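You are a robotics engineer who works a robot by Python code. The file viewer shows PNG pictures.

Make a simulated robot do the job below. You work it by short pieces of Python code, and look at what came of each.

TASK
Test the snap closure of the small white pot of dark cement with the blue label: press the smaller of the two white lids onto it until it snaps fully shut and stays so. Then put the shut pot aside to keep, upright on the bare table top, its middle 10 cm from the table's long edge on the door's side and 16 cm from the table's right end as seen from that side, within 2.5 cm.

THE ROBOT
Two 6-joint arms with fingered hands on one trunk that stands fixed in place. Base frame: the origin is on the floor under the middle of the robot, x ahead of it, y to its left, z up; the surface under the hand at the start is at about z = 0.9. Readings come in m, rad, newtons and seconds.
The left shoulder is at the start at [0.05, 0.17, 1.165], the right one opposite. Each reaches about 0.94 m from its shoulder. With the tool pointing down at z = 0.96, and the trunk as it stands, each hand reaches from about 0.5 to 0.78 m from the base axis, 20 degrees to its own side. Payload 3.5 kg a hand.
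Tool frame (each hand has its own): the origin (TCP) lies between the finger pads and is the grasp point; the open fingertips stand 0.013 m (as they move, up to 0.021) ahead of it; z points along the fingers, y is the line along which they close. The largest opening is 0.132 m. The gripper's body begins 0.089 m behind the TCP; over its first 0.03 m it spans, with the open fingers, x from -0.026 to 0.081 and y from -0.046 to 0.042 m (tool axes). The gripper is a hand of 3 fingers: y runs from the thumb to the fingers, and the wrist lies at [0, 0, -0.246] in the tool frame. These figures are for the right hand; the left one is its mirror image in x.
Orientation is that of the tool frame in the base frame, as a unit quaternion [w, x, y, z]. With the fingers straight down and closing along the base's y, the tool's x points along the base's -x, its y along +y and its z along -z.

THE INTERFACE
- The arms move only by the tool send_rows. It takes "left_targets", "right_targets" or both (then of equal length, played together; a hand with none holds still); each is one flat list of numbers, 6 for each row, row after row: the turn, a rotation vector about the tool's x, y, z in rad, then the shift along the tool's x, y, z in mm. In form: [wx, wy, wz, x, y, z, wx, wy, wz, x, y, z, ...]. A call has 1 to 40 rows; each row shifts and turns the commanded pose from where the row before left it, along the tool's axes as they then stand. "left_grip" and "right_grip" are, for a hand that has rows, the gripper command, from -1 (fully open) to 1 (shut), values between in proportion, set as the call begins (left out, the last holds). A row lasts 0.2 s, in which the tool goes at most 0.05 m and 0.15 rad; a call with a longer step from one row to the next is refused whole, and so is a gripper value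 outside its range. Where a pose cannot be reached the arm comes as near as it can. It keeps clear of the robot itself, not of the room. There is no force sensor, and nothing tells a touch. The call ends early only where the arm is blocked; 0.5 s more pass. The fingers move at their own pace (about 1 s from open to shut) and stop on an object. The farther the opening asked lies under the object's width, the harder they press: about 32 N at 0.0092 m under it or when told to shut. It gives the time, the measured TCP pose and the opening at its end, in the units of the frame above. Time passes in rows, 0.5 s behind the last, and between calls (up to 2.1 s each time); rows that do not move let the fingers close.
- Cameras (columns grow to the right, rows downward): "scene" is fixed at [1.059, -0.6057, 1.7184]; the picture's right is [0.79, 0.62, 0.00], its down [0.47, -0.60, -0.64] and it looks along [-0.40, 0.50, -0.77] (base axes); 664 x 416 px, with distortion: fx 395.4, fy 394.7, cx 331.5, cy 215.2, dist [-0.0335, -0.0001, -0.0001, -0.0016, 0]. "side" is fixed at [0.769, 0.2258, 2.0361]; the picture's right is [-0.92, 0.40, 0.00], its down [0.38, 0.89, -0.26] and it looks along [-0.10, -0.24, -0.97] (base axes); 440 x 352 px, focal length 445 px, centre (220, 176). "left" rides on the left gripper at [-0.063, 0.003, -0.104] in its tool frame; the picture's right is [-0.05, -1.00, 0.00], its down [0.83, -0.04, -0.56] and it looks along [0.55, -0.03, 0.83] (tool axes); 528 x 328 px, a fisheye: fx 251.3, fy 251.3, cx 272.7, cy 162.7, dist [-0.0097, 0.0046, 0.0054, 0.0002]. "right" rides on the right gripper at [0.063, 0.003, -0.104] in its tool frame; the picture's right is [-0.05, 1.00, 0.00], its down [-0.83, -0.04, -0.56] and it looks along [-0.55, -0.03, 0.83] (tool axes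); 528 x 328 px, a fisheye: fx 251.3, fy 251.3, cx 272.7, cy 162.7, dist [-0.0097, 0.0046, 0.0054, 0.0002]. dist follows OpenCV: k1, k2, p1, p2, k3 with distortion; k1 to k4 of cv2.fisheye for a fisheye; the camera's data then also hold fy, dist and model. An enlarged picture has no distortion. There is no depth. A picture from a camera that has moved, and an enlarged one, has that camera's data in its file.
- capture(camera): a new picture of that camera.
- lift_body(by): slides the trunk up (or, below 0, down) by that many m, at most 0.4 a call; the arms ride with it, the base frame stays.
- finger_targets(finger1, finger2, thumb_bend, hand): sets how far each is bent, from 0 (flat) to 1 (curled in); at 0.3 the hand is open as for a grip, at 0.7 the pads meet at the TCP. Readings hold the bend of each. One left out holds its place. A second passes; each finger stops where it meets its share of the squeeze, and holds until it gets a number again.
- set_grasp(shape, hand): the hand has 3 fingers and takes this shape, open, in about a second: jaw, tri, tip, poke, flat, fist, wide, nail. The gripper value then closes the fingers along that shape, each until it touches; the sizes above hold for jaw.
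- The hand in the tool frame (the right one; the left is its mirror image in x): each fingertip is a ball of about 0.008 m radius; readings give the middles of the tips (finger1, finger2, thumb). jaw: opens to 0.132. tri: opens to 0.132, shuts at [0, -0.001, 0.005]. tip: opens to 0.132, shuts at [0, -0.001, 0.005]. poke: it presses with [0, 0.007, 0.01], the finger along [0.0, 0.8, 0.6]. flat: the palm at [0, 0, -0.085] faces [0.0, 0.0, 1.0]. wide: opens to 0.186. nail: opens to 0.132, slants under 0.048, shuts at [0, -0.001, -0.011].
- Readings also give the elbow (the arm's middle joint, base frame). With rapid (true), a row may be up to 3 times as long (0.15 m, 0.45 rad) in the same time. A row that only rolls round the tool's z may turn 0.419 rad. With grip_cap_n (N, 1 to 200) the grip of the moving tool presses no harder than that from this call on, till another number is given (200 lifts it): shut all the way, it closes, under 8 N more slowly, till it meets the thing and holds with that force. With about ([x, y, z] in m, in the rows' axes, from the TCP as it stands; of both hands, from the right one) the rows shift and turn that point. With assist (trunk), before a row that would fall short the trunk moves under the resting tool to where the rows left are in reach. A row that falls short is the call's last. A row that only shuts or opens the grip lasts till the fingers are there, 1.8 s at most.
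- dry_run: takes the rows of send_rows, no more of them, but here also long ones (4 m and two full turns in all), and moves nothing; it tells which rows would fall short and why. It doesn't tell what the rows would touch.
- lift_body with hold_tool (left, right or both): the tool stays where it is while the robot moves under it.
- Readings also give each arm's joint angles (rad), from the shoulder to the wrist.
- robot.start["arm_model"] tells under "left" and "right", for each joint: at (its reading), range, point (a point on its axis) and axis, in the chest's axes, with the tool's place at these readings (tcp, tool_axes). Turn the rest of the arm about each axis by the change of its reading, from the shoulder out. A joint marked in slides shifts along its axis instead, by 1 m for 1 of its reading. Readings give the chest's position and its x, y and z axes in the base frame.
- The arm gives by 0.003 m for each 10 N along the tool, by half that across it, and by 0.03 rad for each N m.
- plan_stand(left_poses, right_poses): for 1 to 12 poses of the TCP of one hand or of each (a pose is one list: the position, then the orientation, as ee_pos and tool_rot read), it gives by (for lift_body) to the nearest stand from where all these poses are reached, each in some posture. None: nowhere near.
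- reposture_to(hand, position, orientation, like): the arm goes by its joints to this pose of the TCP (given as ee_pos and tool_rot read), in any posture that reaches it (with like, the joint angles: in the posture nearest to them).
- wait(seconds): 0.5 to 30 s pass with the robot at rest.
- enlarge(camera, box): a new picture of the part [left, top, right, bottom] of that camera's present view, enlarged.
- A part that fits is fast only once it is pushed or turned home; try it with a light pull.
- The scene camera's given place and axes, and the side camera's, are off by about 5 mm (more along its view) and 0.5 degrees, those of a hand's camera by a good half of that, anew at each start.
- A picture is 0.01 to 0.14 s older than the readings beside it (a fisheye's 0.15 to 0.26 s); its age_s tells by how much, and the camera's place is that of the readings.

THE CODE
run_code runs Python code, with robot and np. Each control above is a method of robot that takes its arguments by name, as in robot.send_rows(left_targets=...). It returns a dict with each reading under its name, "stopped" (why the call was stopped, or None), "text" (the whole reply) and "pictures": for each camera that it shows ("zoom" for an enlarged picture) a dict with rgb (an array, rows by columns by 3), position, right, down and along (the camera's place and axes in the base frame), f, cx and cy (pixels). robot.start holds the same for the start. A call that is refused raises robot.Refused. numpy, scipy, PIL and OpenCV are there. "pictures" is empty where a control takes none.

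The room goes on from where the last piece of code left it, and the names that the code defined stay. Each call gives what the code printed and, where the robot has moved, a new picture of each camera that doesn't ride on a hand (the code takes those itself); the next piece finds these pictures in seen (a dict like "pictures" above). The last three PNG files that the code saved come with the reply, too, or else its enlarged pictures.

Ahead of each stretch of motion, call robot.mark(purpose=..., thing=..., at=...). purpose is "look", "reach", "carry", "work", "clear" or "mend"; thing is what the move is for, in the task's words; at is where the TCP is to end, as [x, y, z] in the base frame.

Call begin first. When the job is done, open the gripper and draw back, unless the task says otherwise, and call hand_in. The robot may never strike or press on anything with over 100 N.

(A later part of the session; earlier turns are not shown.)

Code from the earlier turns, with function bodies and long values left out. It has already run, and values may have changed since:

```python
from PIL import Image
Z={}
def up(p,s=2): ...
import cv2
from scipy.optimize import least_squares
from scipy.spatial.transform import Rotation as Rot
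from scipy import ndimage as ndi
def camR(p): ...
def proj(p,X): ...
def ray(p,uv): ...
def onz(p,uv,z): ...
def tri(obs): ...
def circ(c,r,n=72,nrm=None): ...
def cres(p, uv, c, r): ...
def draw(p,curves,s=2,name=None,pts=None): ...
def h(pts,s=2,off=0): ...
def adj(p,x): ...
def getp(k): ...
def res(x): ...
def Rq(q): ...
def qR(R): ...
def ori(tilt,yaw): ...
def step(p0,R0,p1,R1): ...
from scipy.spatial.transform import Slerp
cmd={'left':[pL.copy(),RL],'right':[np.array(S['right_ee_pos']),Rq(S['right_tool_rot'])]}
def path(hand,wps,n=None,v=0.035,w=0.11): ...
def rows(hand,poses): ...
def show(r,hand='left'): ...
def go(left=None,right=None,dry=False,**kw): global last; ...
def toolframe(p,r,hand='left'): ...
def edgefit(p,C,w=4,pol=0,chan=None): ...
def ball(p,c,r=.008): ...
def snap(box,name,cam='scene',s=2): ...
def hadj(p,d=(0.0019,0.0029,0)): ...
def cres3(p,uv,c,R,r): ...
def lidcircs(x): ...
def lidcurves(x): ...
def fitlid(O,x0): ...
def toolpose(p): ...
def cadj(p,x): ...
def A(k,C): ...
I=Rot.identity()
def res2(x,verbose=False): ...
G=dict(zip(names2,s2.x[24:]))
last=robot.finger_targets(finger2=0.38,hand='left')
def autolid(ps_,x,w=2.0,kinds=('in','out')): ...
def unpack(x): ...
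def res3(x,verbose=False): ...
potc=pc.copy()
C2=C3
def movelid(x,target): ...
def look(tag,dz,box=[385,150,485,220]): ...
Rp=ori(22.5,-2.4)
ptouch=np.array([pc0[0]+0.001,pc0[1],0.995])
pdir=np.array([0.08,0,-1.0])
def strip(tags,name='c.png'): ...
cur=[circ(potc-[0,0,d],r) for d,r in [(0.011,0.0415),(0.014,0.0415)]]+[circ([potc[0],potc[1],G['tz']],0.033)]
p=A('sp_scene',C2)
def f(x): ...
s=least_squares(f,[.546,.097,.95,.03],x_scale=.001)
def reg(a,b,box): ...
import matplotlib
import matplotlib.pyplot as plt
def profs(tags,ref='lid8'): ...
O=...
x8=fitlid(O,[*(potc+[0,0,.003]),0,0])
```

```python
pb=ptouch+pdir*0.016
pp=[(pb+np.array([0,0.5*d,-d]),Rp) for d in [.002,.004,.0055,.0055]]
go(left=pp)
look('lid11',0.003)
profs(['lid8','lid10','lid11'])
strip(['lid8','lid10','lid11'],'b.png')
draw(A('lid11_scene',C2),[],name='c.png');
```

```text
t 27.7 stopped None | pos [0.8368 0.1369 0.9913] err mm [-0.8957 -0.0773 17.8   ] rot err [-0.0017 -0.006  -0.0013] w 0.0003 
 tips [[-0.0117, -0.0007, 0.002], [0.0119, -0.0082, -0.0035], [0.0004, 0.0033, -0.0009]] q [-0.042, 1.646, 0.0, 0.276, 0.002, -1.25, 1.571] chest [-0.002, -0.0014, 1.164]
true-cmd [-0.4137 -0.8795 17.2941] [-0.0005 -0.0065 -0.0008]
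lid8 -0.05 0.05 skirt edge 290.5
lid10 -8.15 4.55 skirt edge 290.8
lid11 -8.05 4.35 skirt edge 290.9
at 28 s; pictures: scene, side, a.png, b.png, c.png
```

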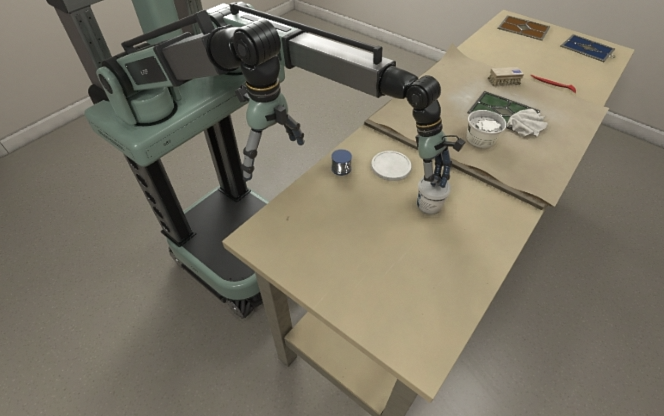

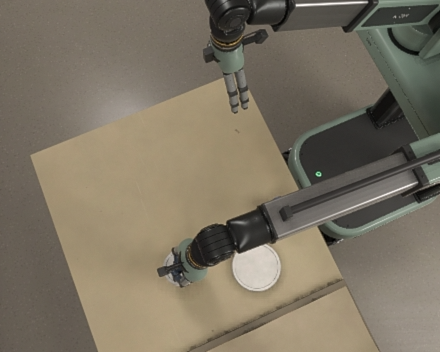

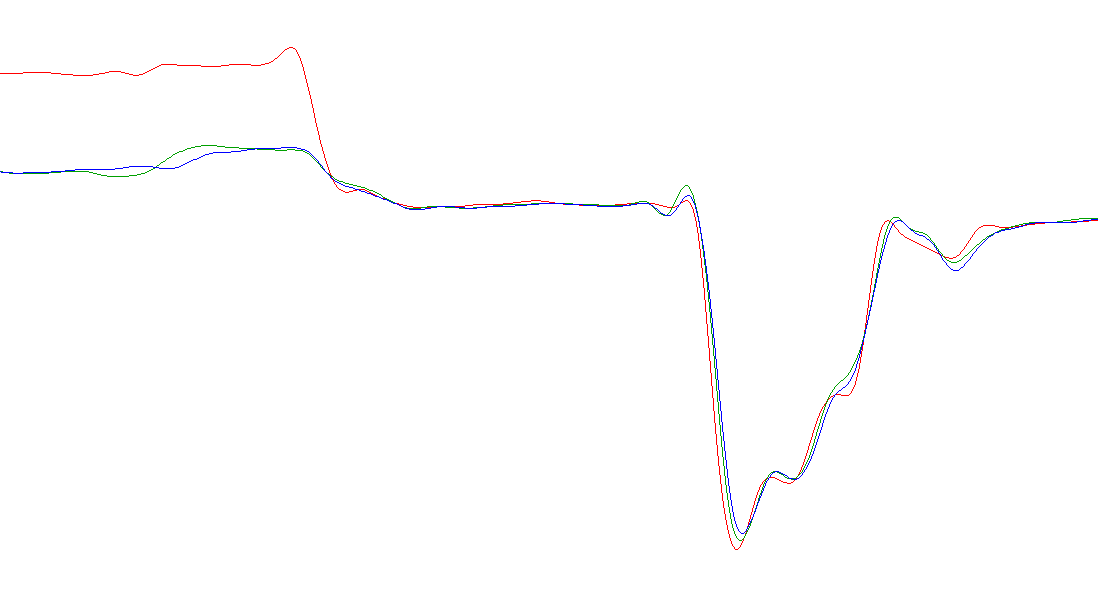

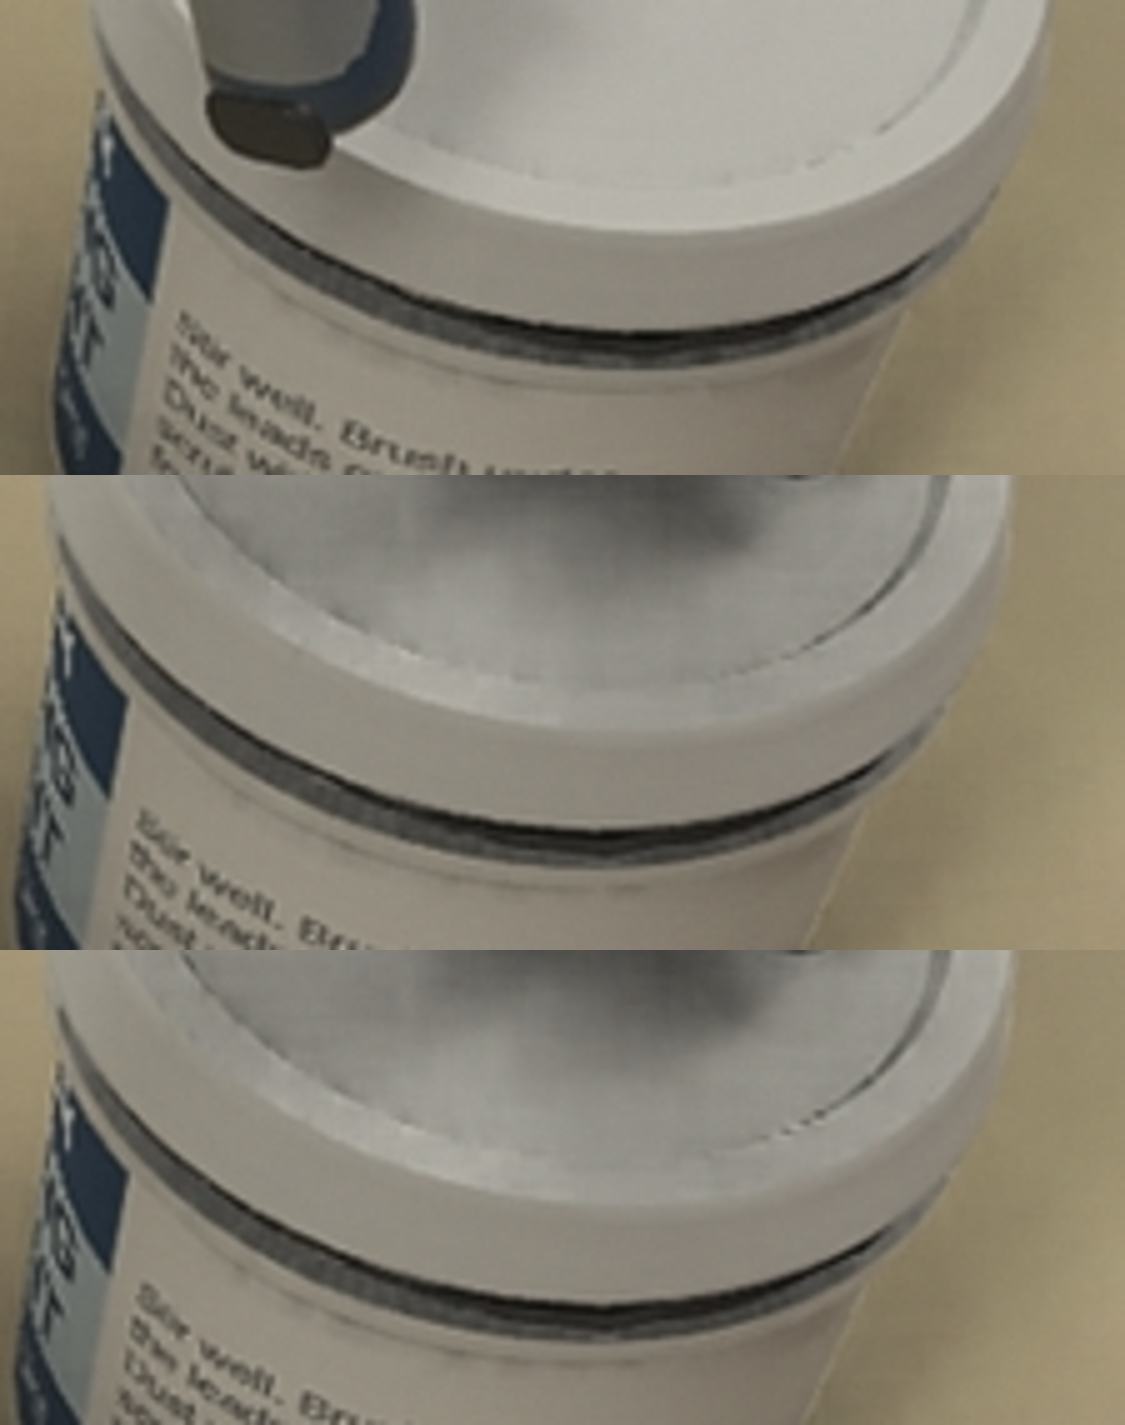

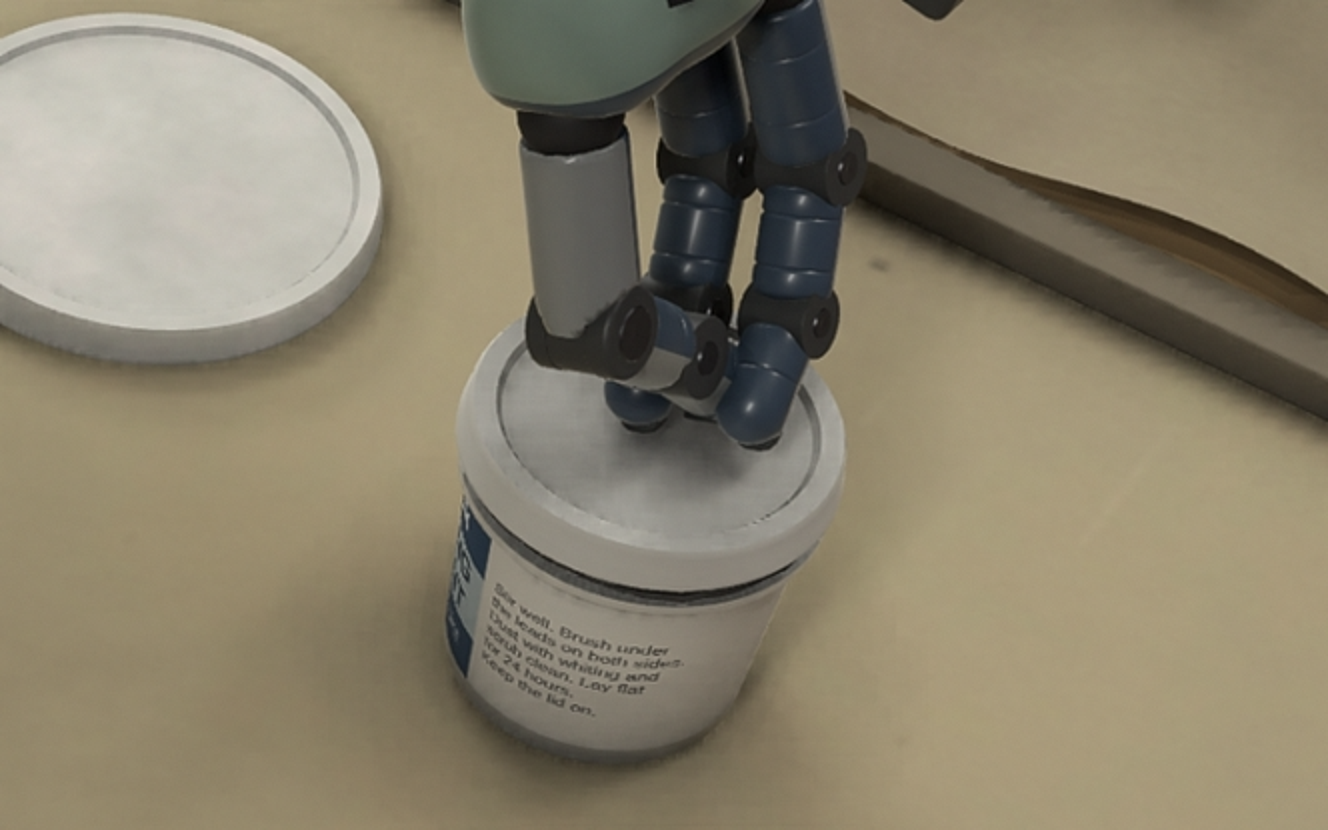

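```python
pup2=np.array([0.826,0.134,1.012])
robot.mark(purpose='reach',thing='the lid on the pot, to try it with a light pull',at=[0.822,0.134,0.978])
p0=cmd['left'][0].copy()
pp=[(p0+[0,-0.0005,0.008],Rp),(np.array([p0[0]-0.001,0.1345,0.993]),Rp),(np.array([p0[0]-0.003,0.134,1.005]),Rp),(pup2,Rp)]
go(left=pp)
look('lid12',0.003)
profs(['lid8','lid11','lid12'])
draw(A('lid12_scene',C2),[],name='c.png');
```

```text
t 29.0 stopped None | pos [0.8267 0.1332 1.0142] err mm [ 0.7 -0.8  2.2] rot err [ 0.0023  0.0002 -0.0005] w 0.0003 
 tips [[-0.0117, -0.0007, 0.002], [0.0116, -0.0069, -0.0013], [0.0004, 0.0033, -0.0009]] q [-0.049, 1.684, 0.0, 0.267, -0.007, -1.293, 1.58] chest [0.0003, -0.001, 1.1646]
true-cmd [-0.3298  0.0131  1.9293] [0.0034 0.0011 0.0021]
lid8 -0.05 0.05 skirt edge 290.5
lid11 -8.05 4.35 skirt edge 290.9
lid12 -8.15 4.25 skirt edge 290.1
at 29 s; pictures: scene, side, b.png, a.png, c.png
```

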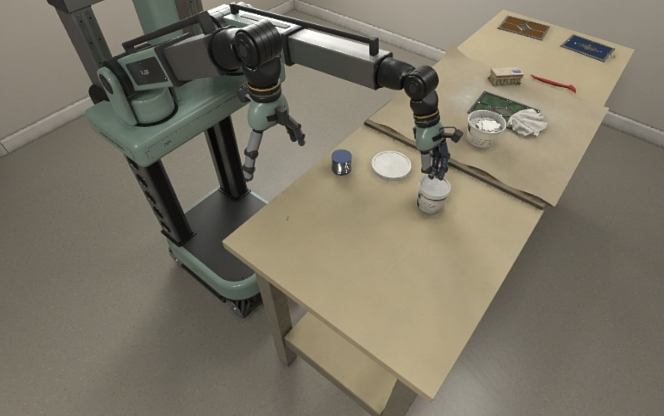

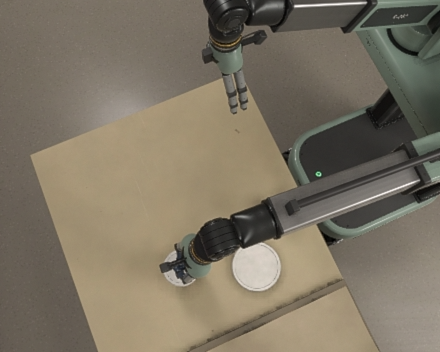

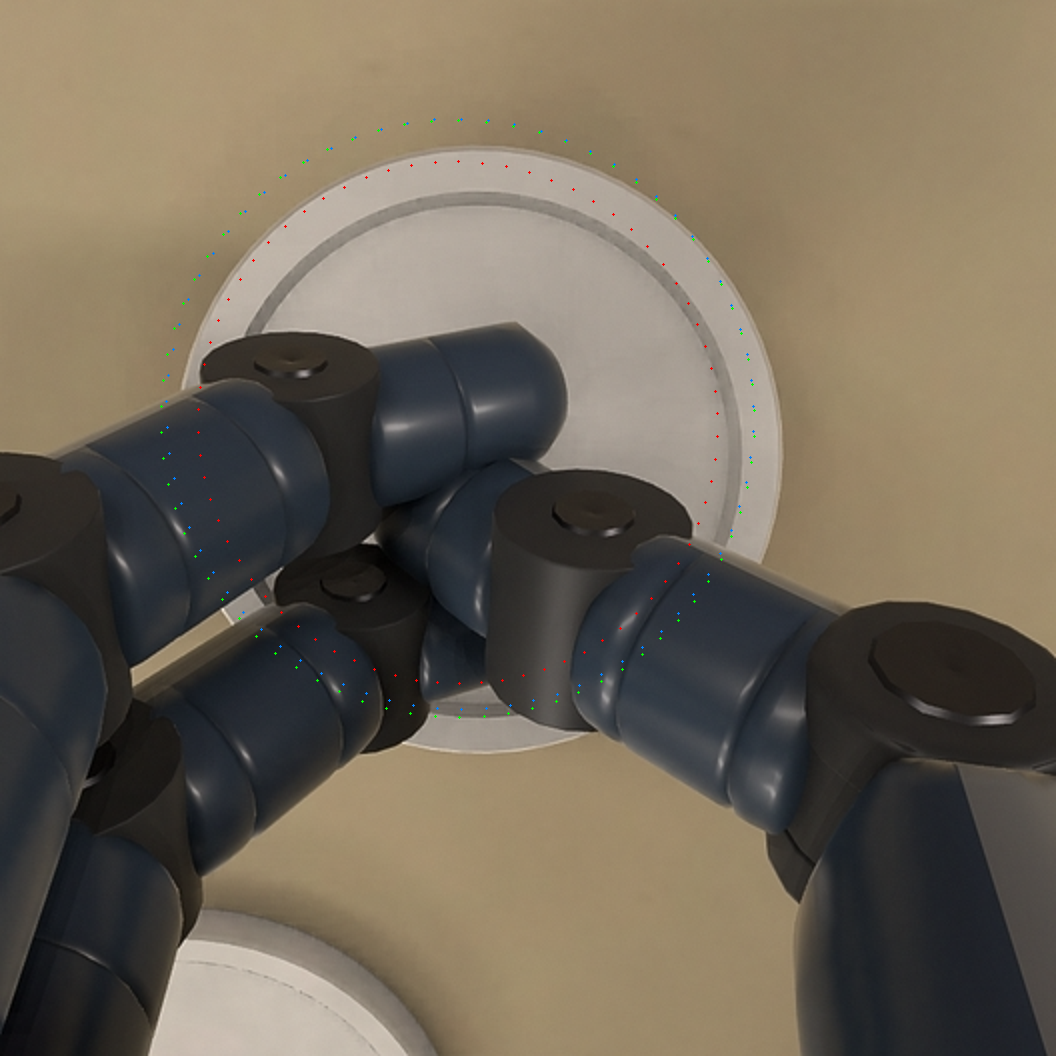

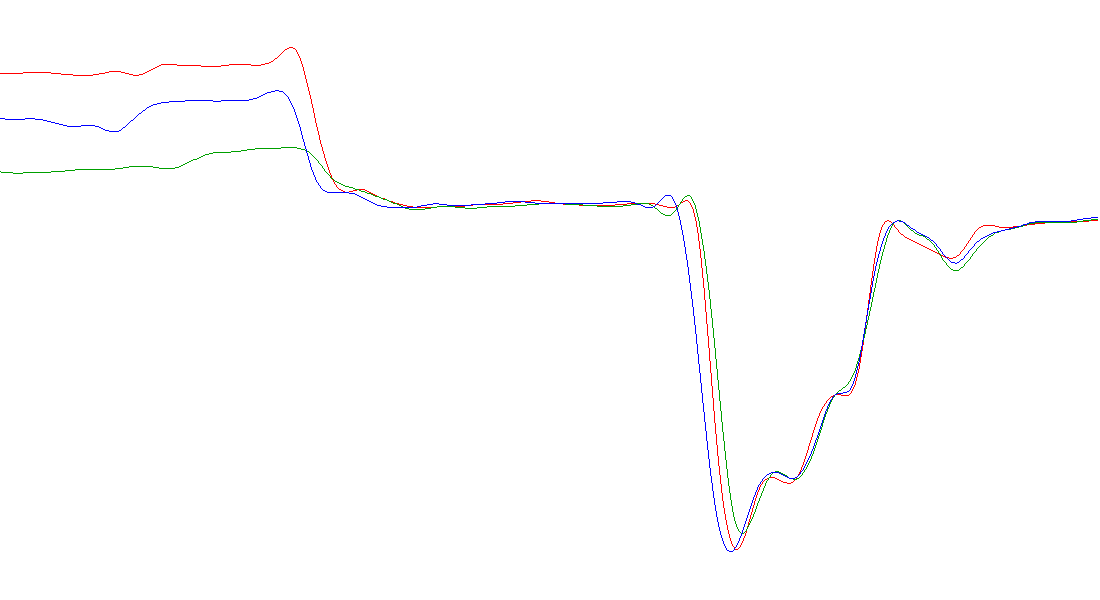

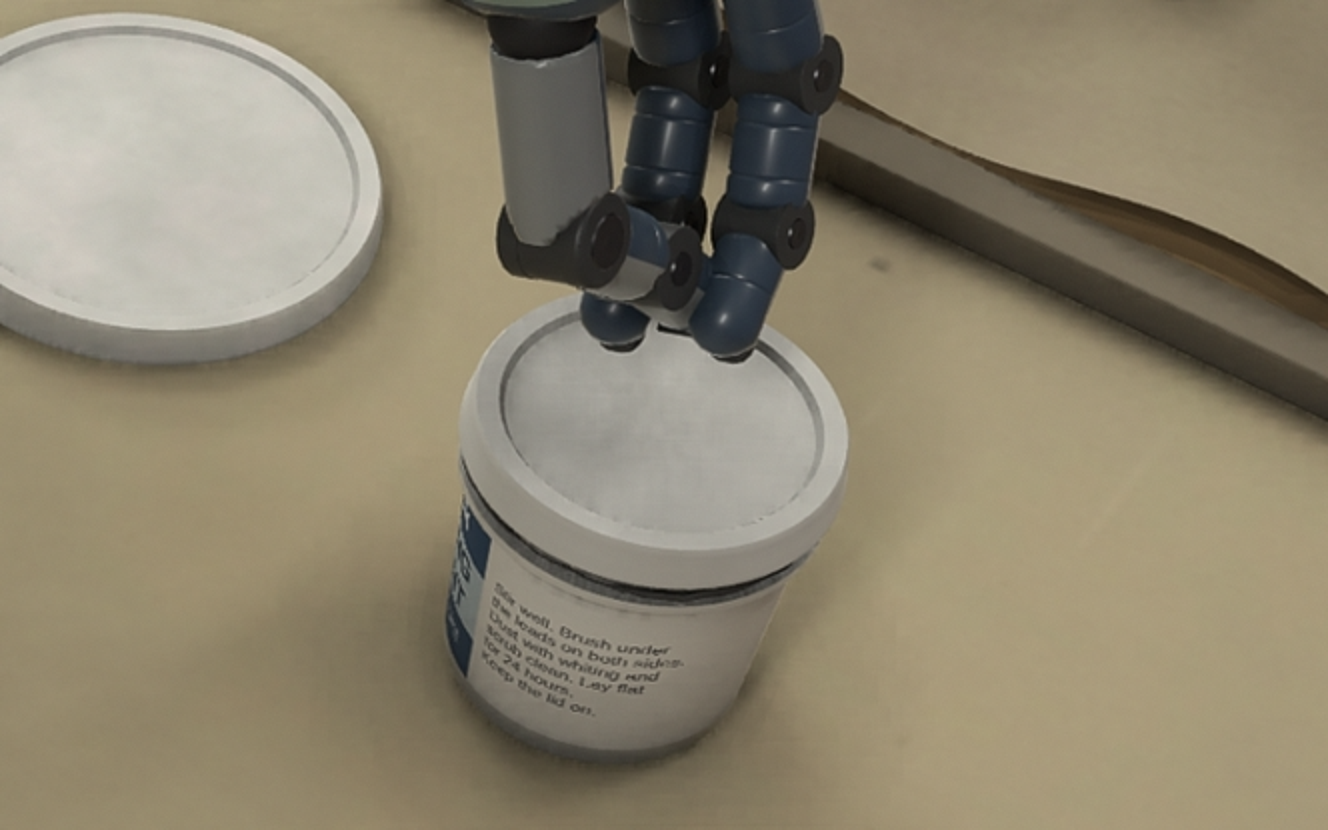

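```python
ps=A('lid12_scene',C2)
def f(x):
    c=np.array([x[0],x[1],potc[2]+0.003])
    return np.r_[cres3(ps,h([(502,395),(824,440),(700,531)]),c,I,G['ri']),cres3(ps,h([(848,440),(700,549)]),c,I,G['ro']),cres3(ps,h([(459,420),(690,589)]),c-[0,0,G['hb']],I,G['rb'])]*1000
s=least_squares(f,[.828,.134],x_scale=.001);print(s.x,f(s.x))
lc=np.array([s.x[0],s.x[1],potc[2]+0.003])
Rt=Rot.from_euler('x',-2.6,degrees=True)*ori(23,-2.4)
ft=np.array([[-0.012,0.05,0.005],[0,-0.0505,0.004]]);print(Rt.apply(ft))
pq=lc-[0,0,0.0055]-Rt.apply(ft.mean(0))-[-0.0003,0,0.0018]
print(pq)
pp=[(pup2+(pq-pup2)*f_*np.array([1,1,0])+[0,0,(pq-pup2)[2]*g_],Slerp([0,1],Rot.concatenate([Rp,Rt]))(f_)) for f_,g_ in [(0.2,0),(0.4,0),(0.6,0),(0.8,0.02),(1,0.12),(1,0.4),(1,0.75),(1,1)]]
rr=robot.dry_run(left_targets=rows('left',pp+[(pq+[0,0,.012],Rt)]));print(rr['text'][:200])
if 'every row is in reach' in rr['text']:
    robot.mark(purpose='reach',thing='the lid on the pot, to try it with a light pull',at=[float(v) for v in pq])
    go(left=pp,left_grip=-0.68,grip_cap_n=20)
    Z['g_scene']=snap([385,150,485,220],'a.png');Z['g_left']=snap([130,35,420,275],'b.png','left');Z['g_side']=snap([140,235,230,307],'c.png','side')
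    P_,R_=toolpose(Z['g_left']);print('tips - lid',P_+R_.apply(last['left_fingertips'])-lc)
```

```text
[0.8285 0.1333] [ 0.4416  0.1908  0.195   0.0836  0.0637 -0.1653 -0.2753]
[[ 0.0151  0.0494 -0.0022]
 [-0.0006 -0.0506 -0.0014]]
[0.8215 0.134  0.9753]
every row is in reach
left fingertips at the last pose, as now bent (base frame): [[0.833, 0.133, 0.992], [0.81, 0.127, 0.986], [0.821, 0.137, 0.99]]
t 31.2 stopped None | pos [0.823  0.134  0.9774] err mm [1.4828 0.0442 2.0936] rot err [-0.0016 -0.0025  0.0018] w 0.1088 
 tips [[-0.012, 0.0632, 0.0049], [0.0127, 0.0633, 0.005], [0.0009, -0.0655, 0.0033]] q [-0.031, 1.628, 0.0, 0.257, 0.049, -1.223, 1.564] chest [0.0003, -0.001, 1.1646]
tips - lid [[ 0.0088  0.0635 -0.0059]
 [-0.0138  0.0641 -0.0157]
 [-0.0089 -0.0646 -0.0034]]
at 31 s; pictures: scene, side, a.png, b.png, c.png
```

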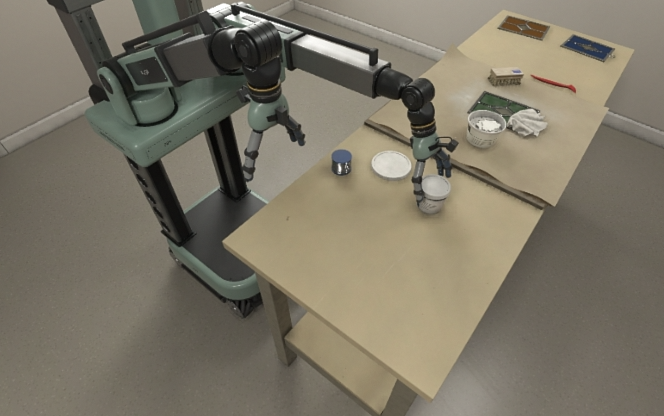

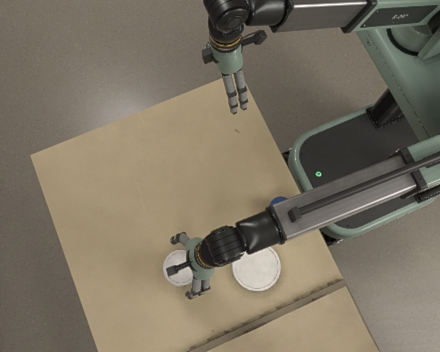

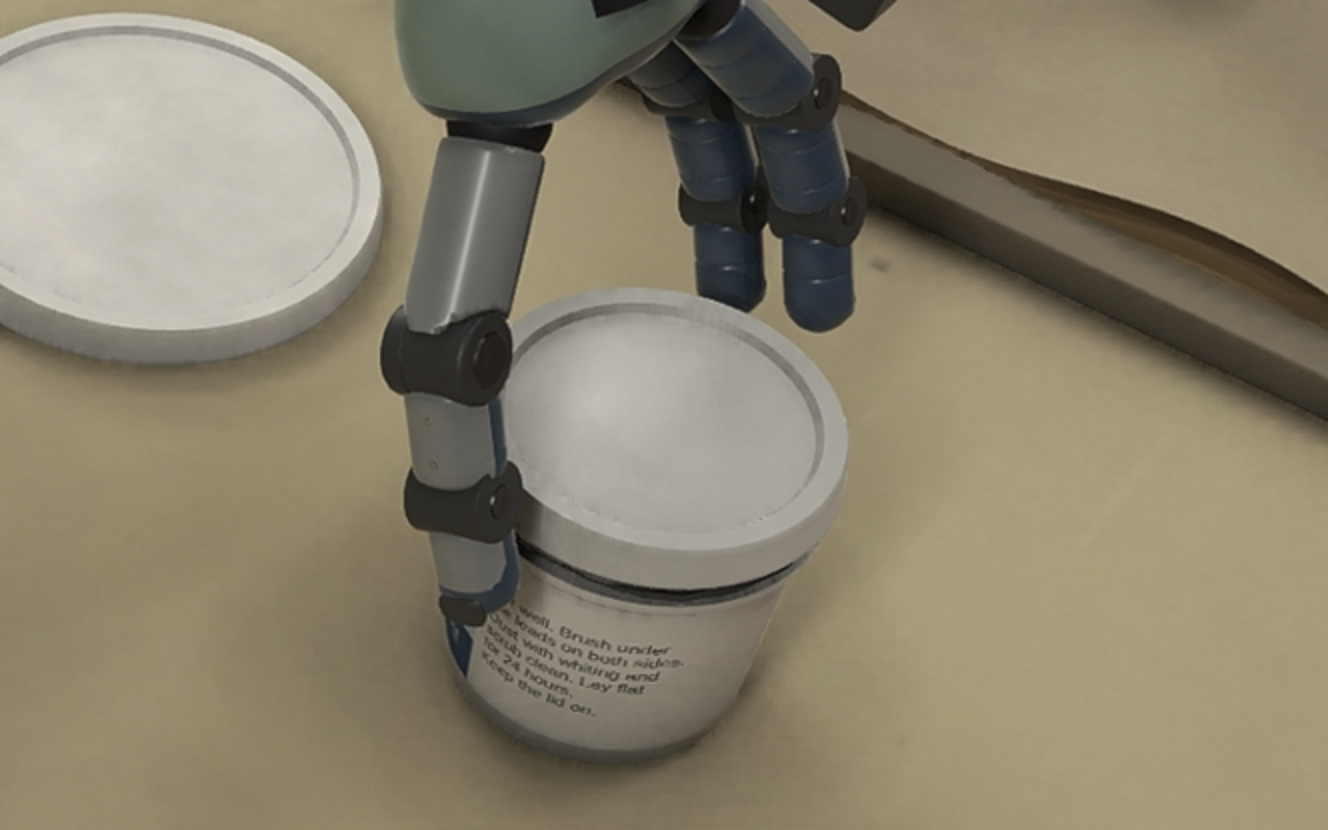

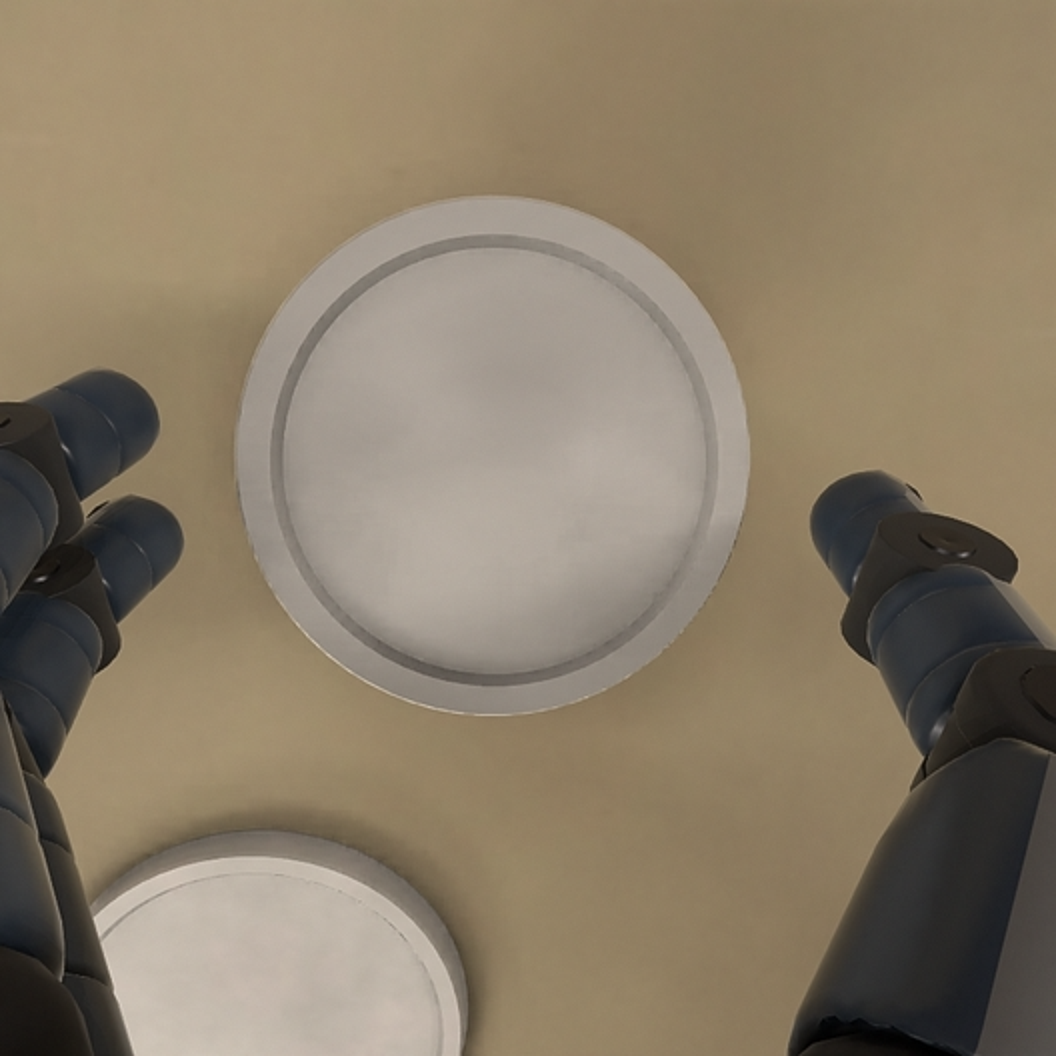

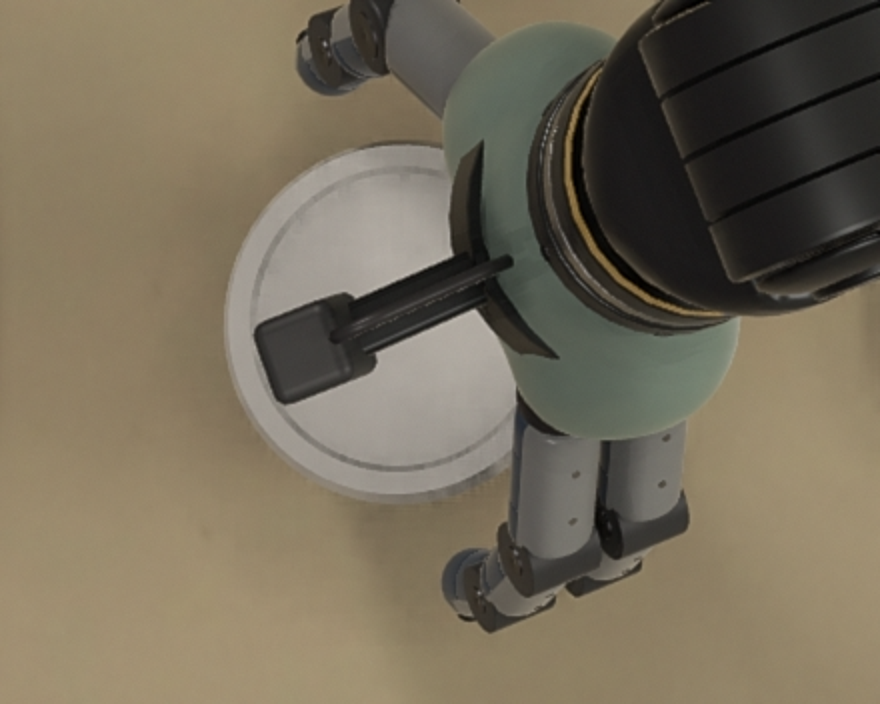

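```python
robot.mark(purpose='work',thing='try the snapped lid with a light pull',at=[float(v) for v in pq+[0,0,0.01]])
last=robot.finger_targets(finger1=0.56,thumb_bend=0.56,hand='left');show(last);print(last['left_bend'])
Z['t0_scene']=snap([385,150,485,220],'b.png')
tp=np.array(last['left_fingertips'])
if tp[0,1]-tp[2,1]>0.092:
    go(left=[(pq+[0,0,d],Rt) for d in [.002,.005,.008,.010]])
Z['t1_scene']=snap([385,150,485,220],'a.png');Z['t1_left']=snap([130,35,420,275],'c.png','left')
```

```text
t 32.3 stopped None | pos [0.8223 0.1334 0.9782] err mm [ 0.7828 -0.5558  2.8936] rot err [-0.0052 -0.0045 -0.0009] w 0.0831 
 tips [[-0.0119, 0.0541, 0.0069], [0.0127, 0.0633, 0.005], [-0.0004, -0.0444, 0.0079]] q [-0.031, 1.63, 0.0, 0.257, 0.052, -1.223, 1.564] chest [0.0002, -0.0011, 1.1646]
[0.42, 0.36, 0.44]
t 33.9 stopped None | pos [0.8212 0.1333 0.986 ] err mm [-0.3172 -0.6558  0.6936] rot err [-0.0016 -0.0025  0.0018] w 0.083 
 tips [[-0.0118, 0.056, 0.0067], [0.0127, 0.0633, 0.005], [0.0004, -0.0408, 0.0075]] q [-0.033, 1.642, 0.0, 0.257, 0.049, -1.237, 1.566] chest [0.0006, -0.0009, 1.1646]
at 34 s; pictures: scene, side, b.png, a.png, c.png
```

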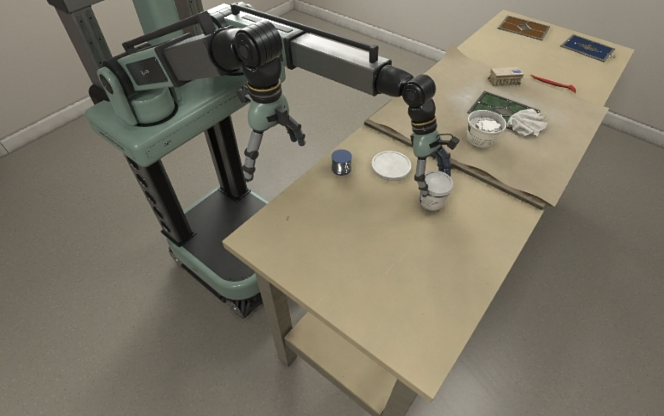

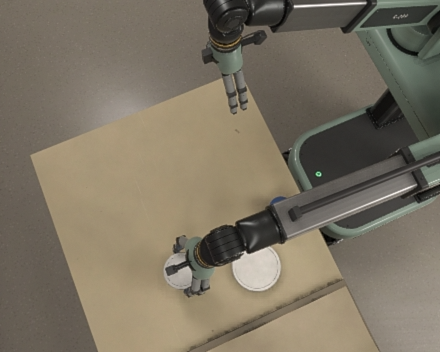

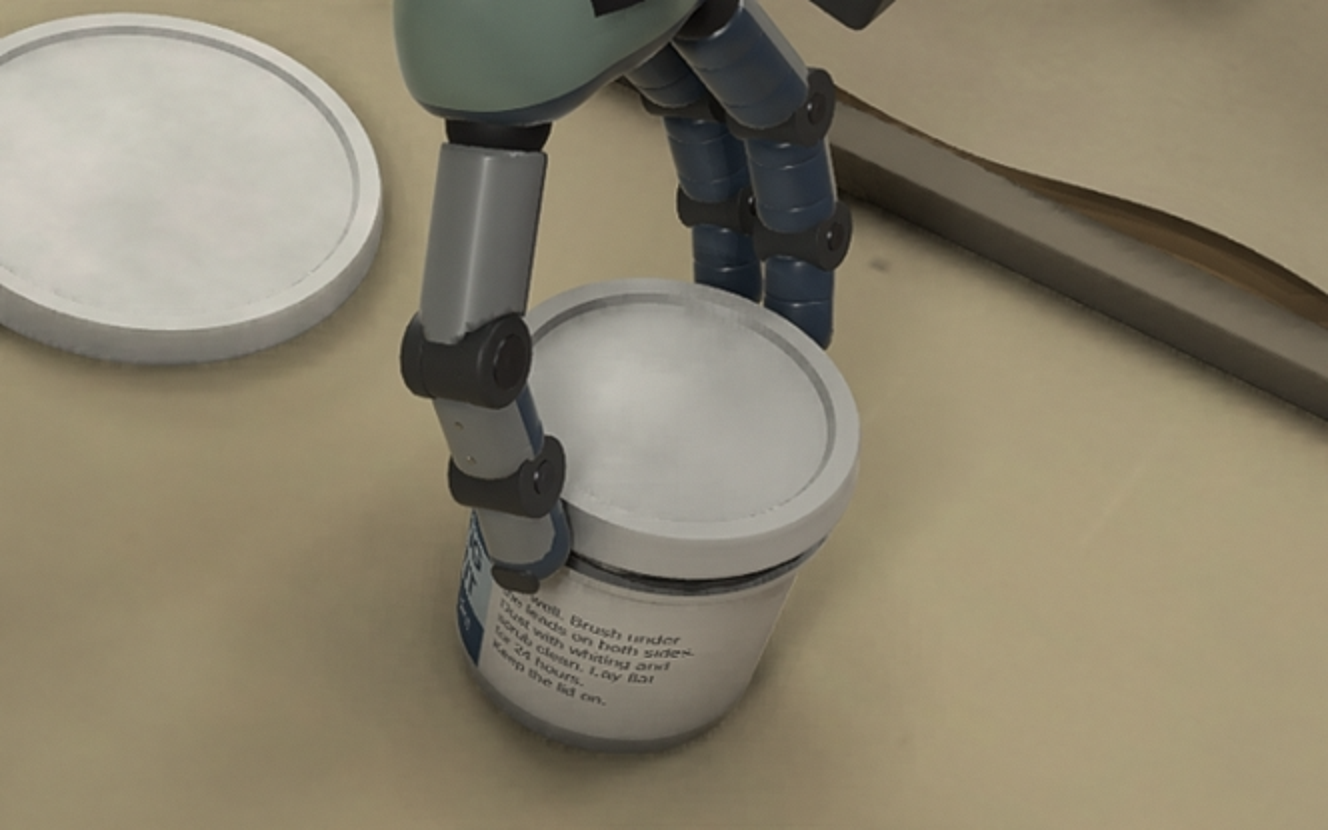

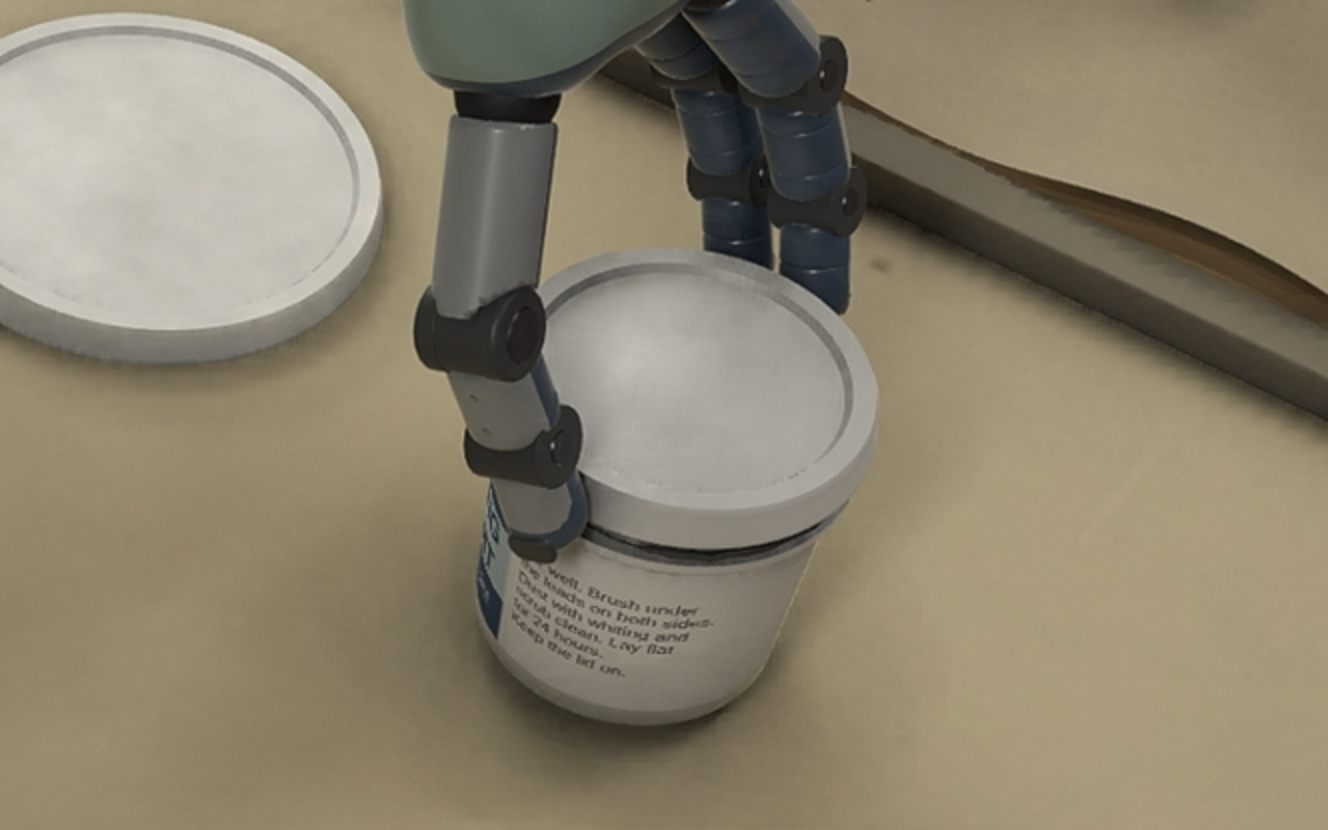

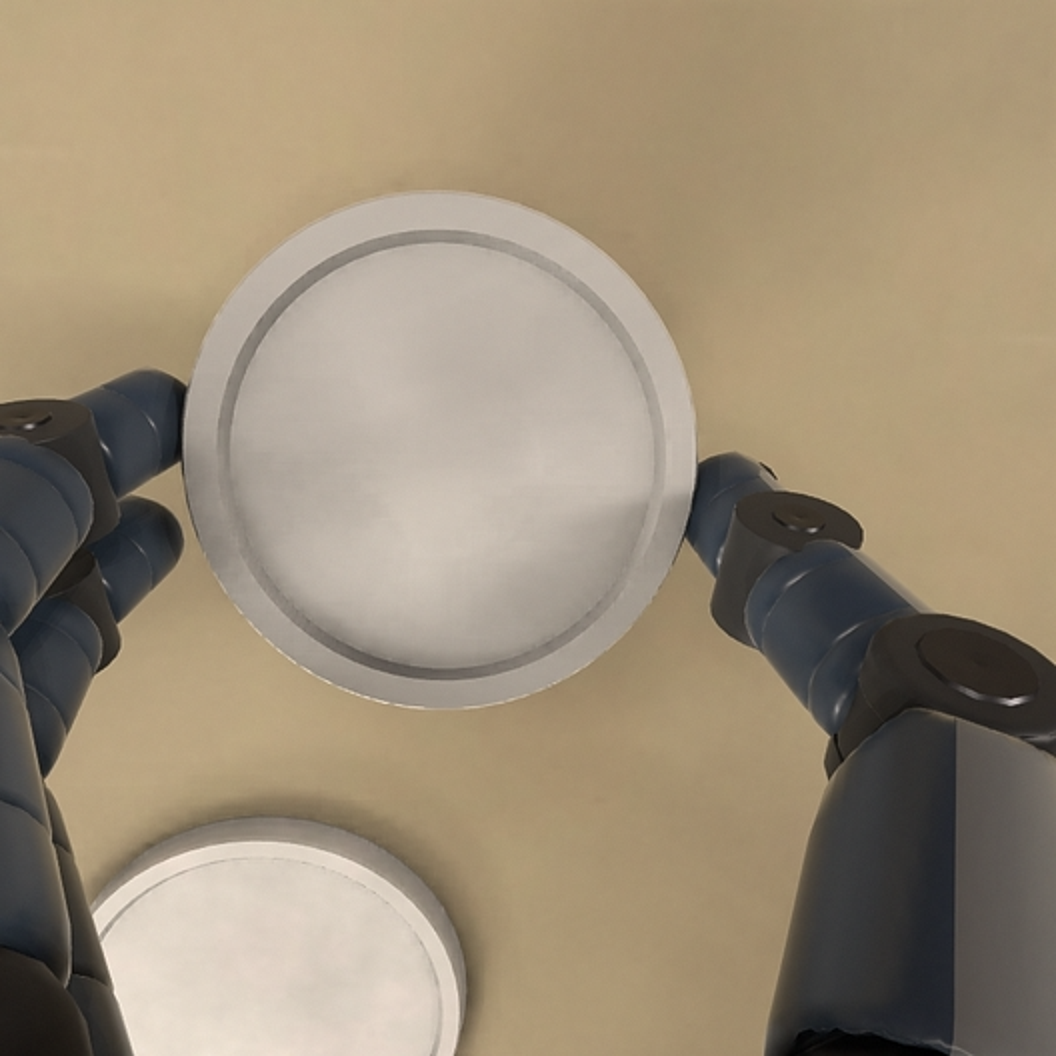

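```python
dest=np.array([G['xn']+0.10,G['ye']+0.16]);print(dest)
pd_=np.array([dest[0]-0.0075,dest[1]-0.0073,0.9765])
p0=cmd['left'][0].copy()
n=18
u=np.arange(1,n+1)/n; sm=u**2*(3-2*u)
zz_=np.interp(u,[0,0.22,0.72,1],[p0[2],1.002,1.002,0.987]); zz_=np.r_[np.convolve(np.r_[p0[2],zz_],[.25,.5,.25],'valid'),0.987]
ppl=[(np.r_[p0[:2]+(pd_[:2]-p0[:2])*s_,z_],Rt) for s_,z_ in zip(sm,zz_)]
pr,Rr=cmd['right']; prt=np.array([0.545,-0.37,1.162])
ppr=path('right',[(prt,Rr)],n=9); ppr+= [ppr[-1]]*(n-9)
rr=robot.dry_run(left_targets=rows('left',ppl+[(pd_,Rt)]),right_targets=rows('right',ppr+[ppr[-1]]));print(rr['text'][:500])
if 'fall short' not in rr['text']:
    robot.mark(purpose='carry',thing='the shut pot of cement, to its place aside',at=[float(v) for v in pd_])
    go(left=ppl,right=ppr)
    Z['d_scene']=snap([220,150,380,270],'a.png');Z['d_left']=snap([130,35,420,275],'c.png','left')
```

```text
[ 0.572  -0.1514]
every row is in reach
left fingertips at the last pose, as now bent (base frame): [[0.581, -0.104, 0.973], [0.558, -0.096, 0.965], [0.566, -0.2, 0.972]]
right fingertips at the last pose, as now bent (base frame): [[0.534, -0.296, 1.157], [0.558, -0.296, 1.157], [0.546, -0.445, 1.158]]
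t 38.7 stopped None | pos [ 0.5656 -0.1593  0.9888] err mm [ 1.1147 -0.5964  1.8   ] rot err [-0.0016 -0.0025  0.0018] w 0.0831 
 tips [[-0.0118, 0.056, 0.0067], [0.0127, 0.0633, 0.005], [0.0004, -0.0408, 0.0075]] q [-0.642, 1.665, 0.0, 0.106, -0.195, -1.307, 2.199] chest [0.0007, -0.0005, 1.1636]
t 38.7 stopped None | pos [ 0.5458 -0.3695  1.1618] err mm [ 0.8  0.5 -0.2] rot err [0.002 0.    0.   ] w 0.1317 
 tips [[0.0121, 0.0738, 0.0048], [-0.0116, 0.0734, 0.005], [0.0006, -0.0747, 0.0034]] q [0.382, 2.0, 0.0, 0.166, 0.0, -1.998, -1.951] chest [0.0007, -0.0005, 1.1636]
at 39 s; pictures: scene, side, a.png, c.png
```

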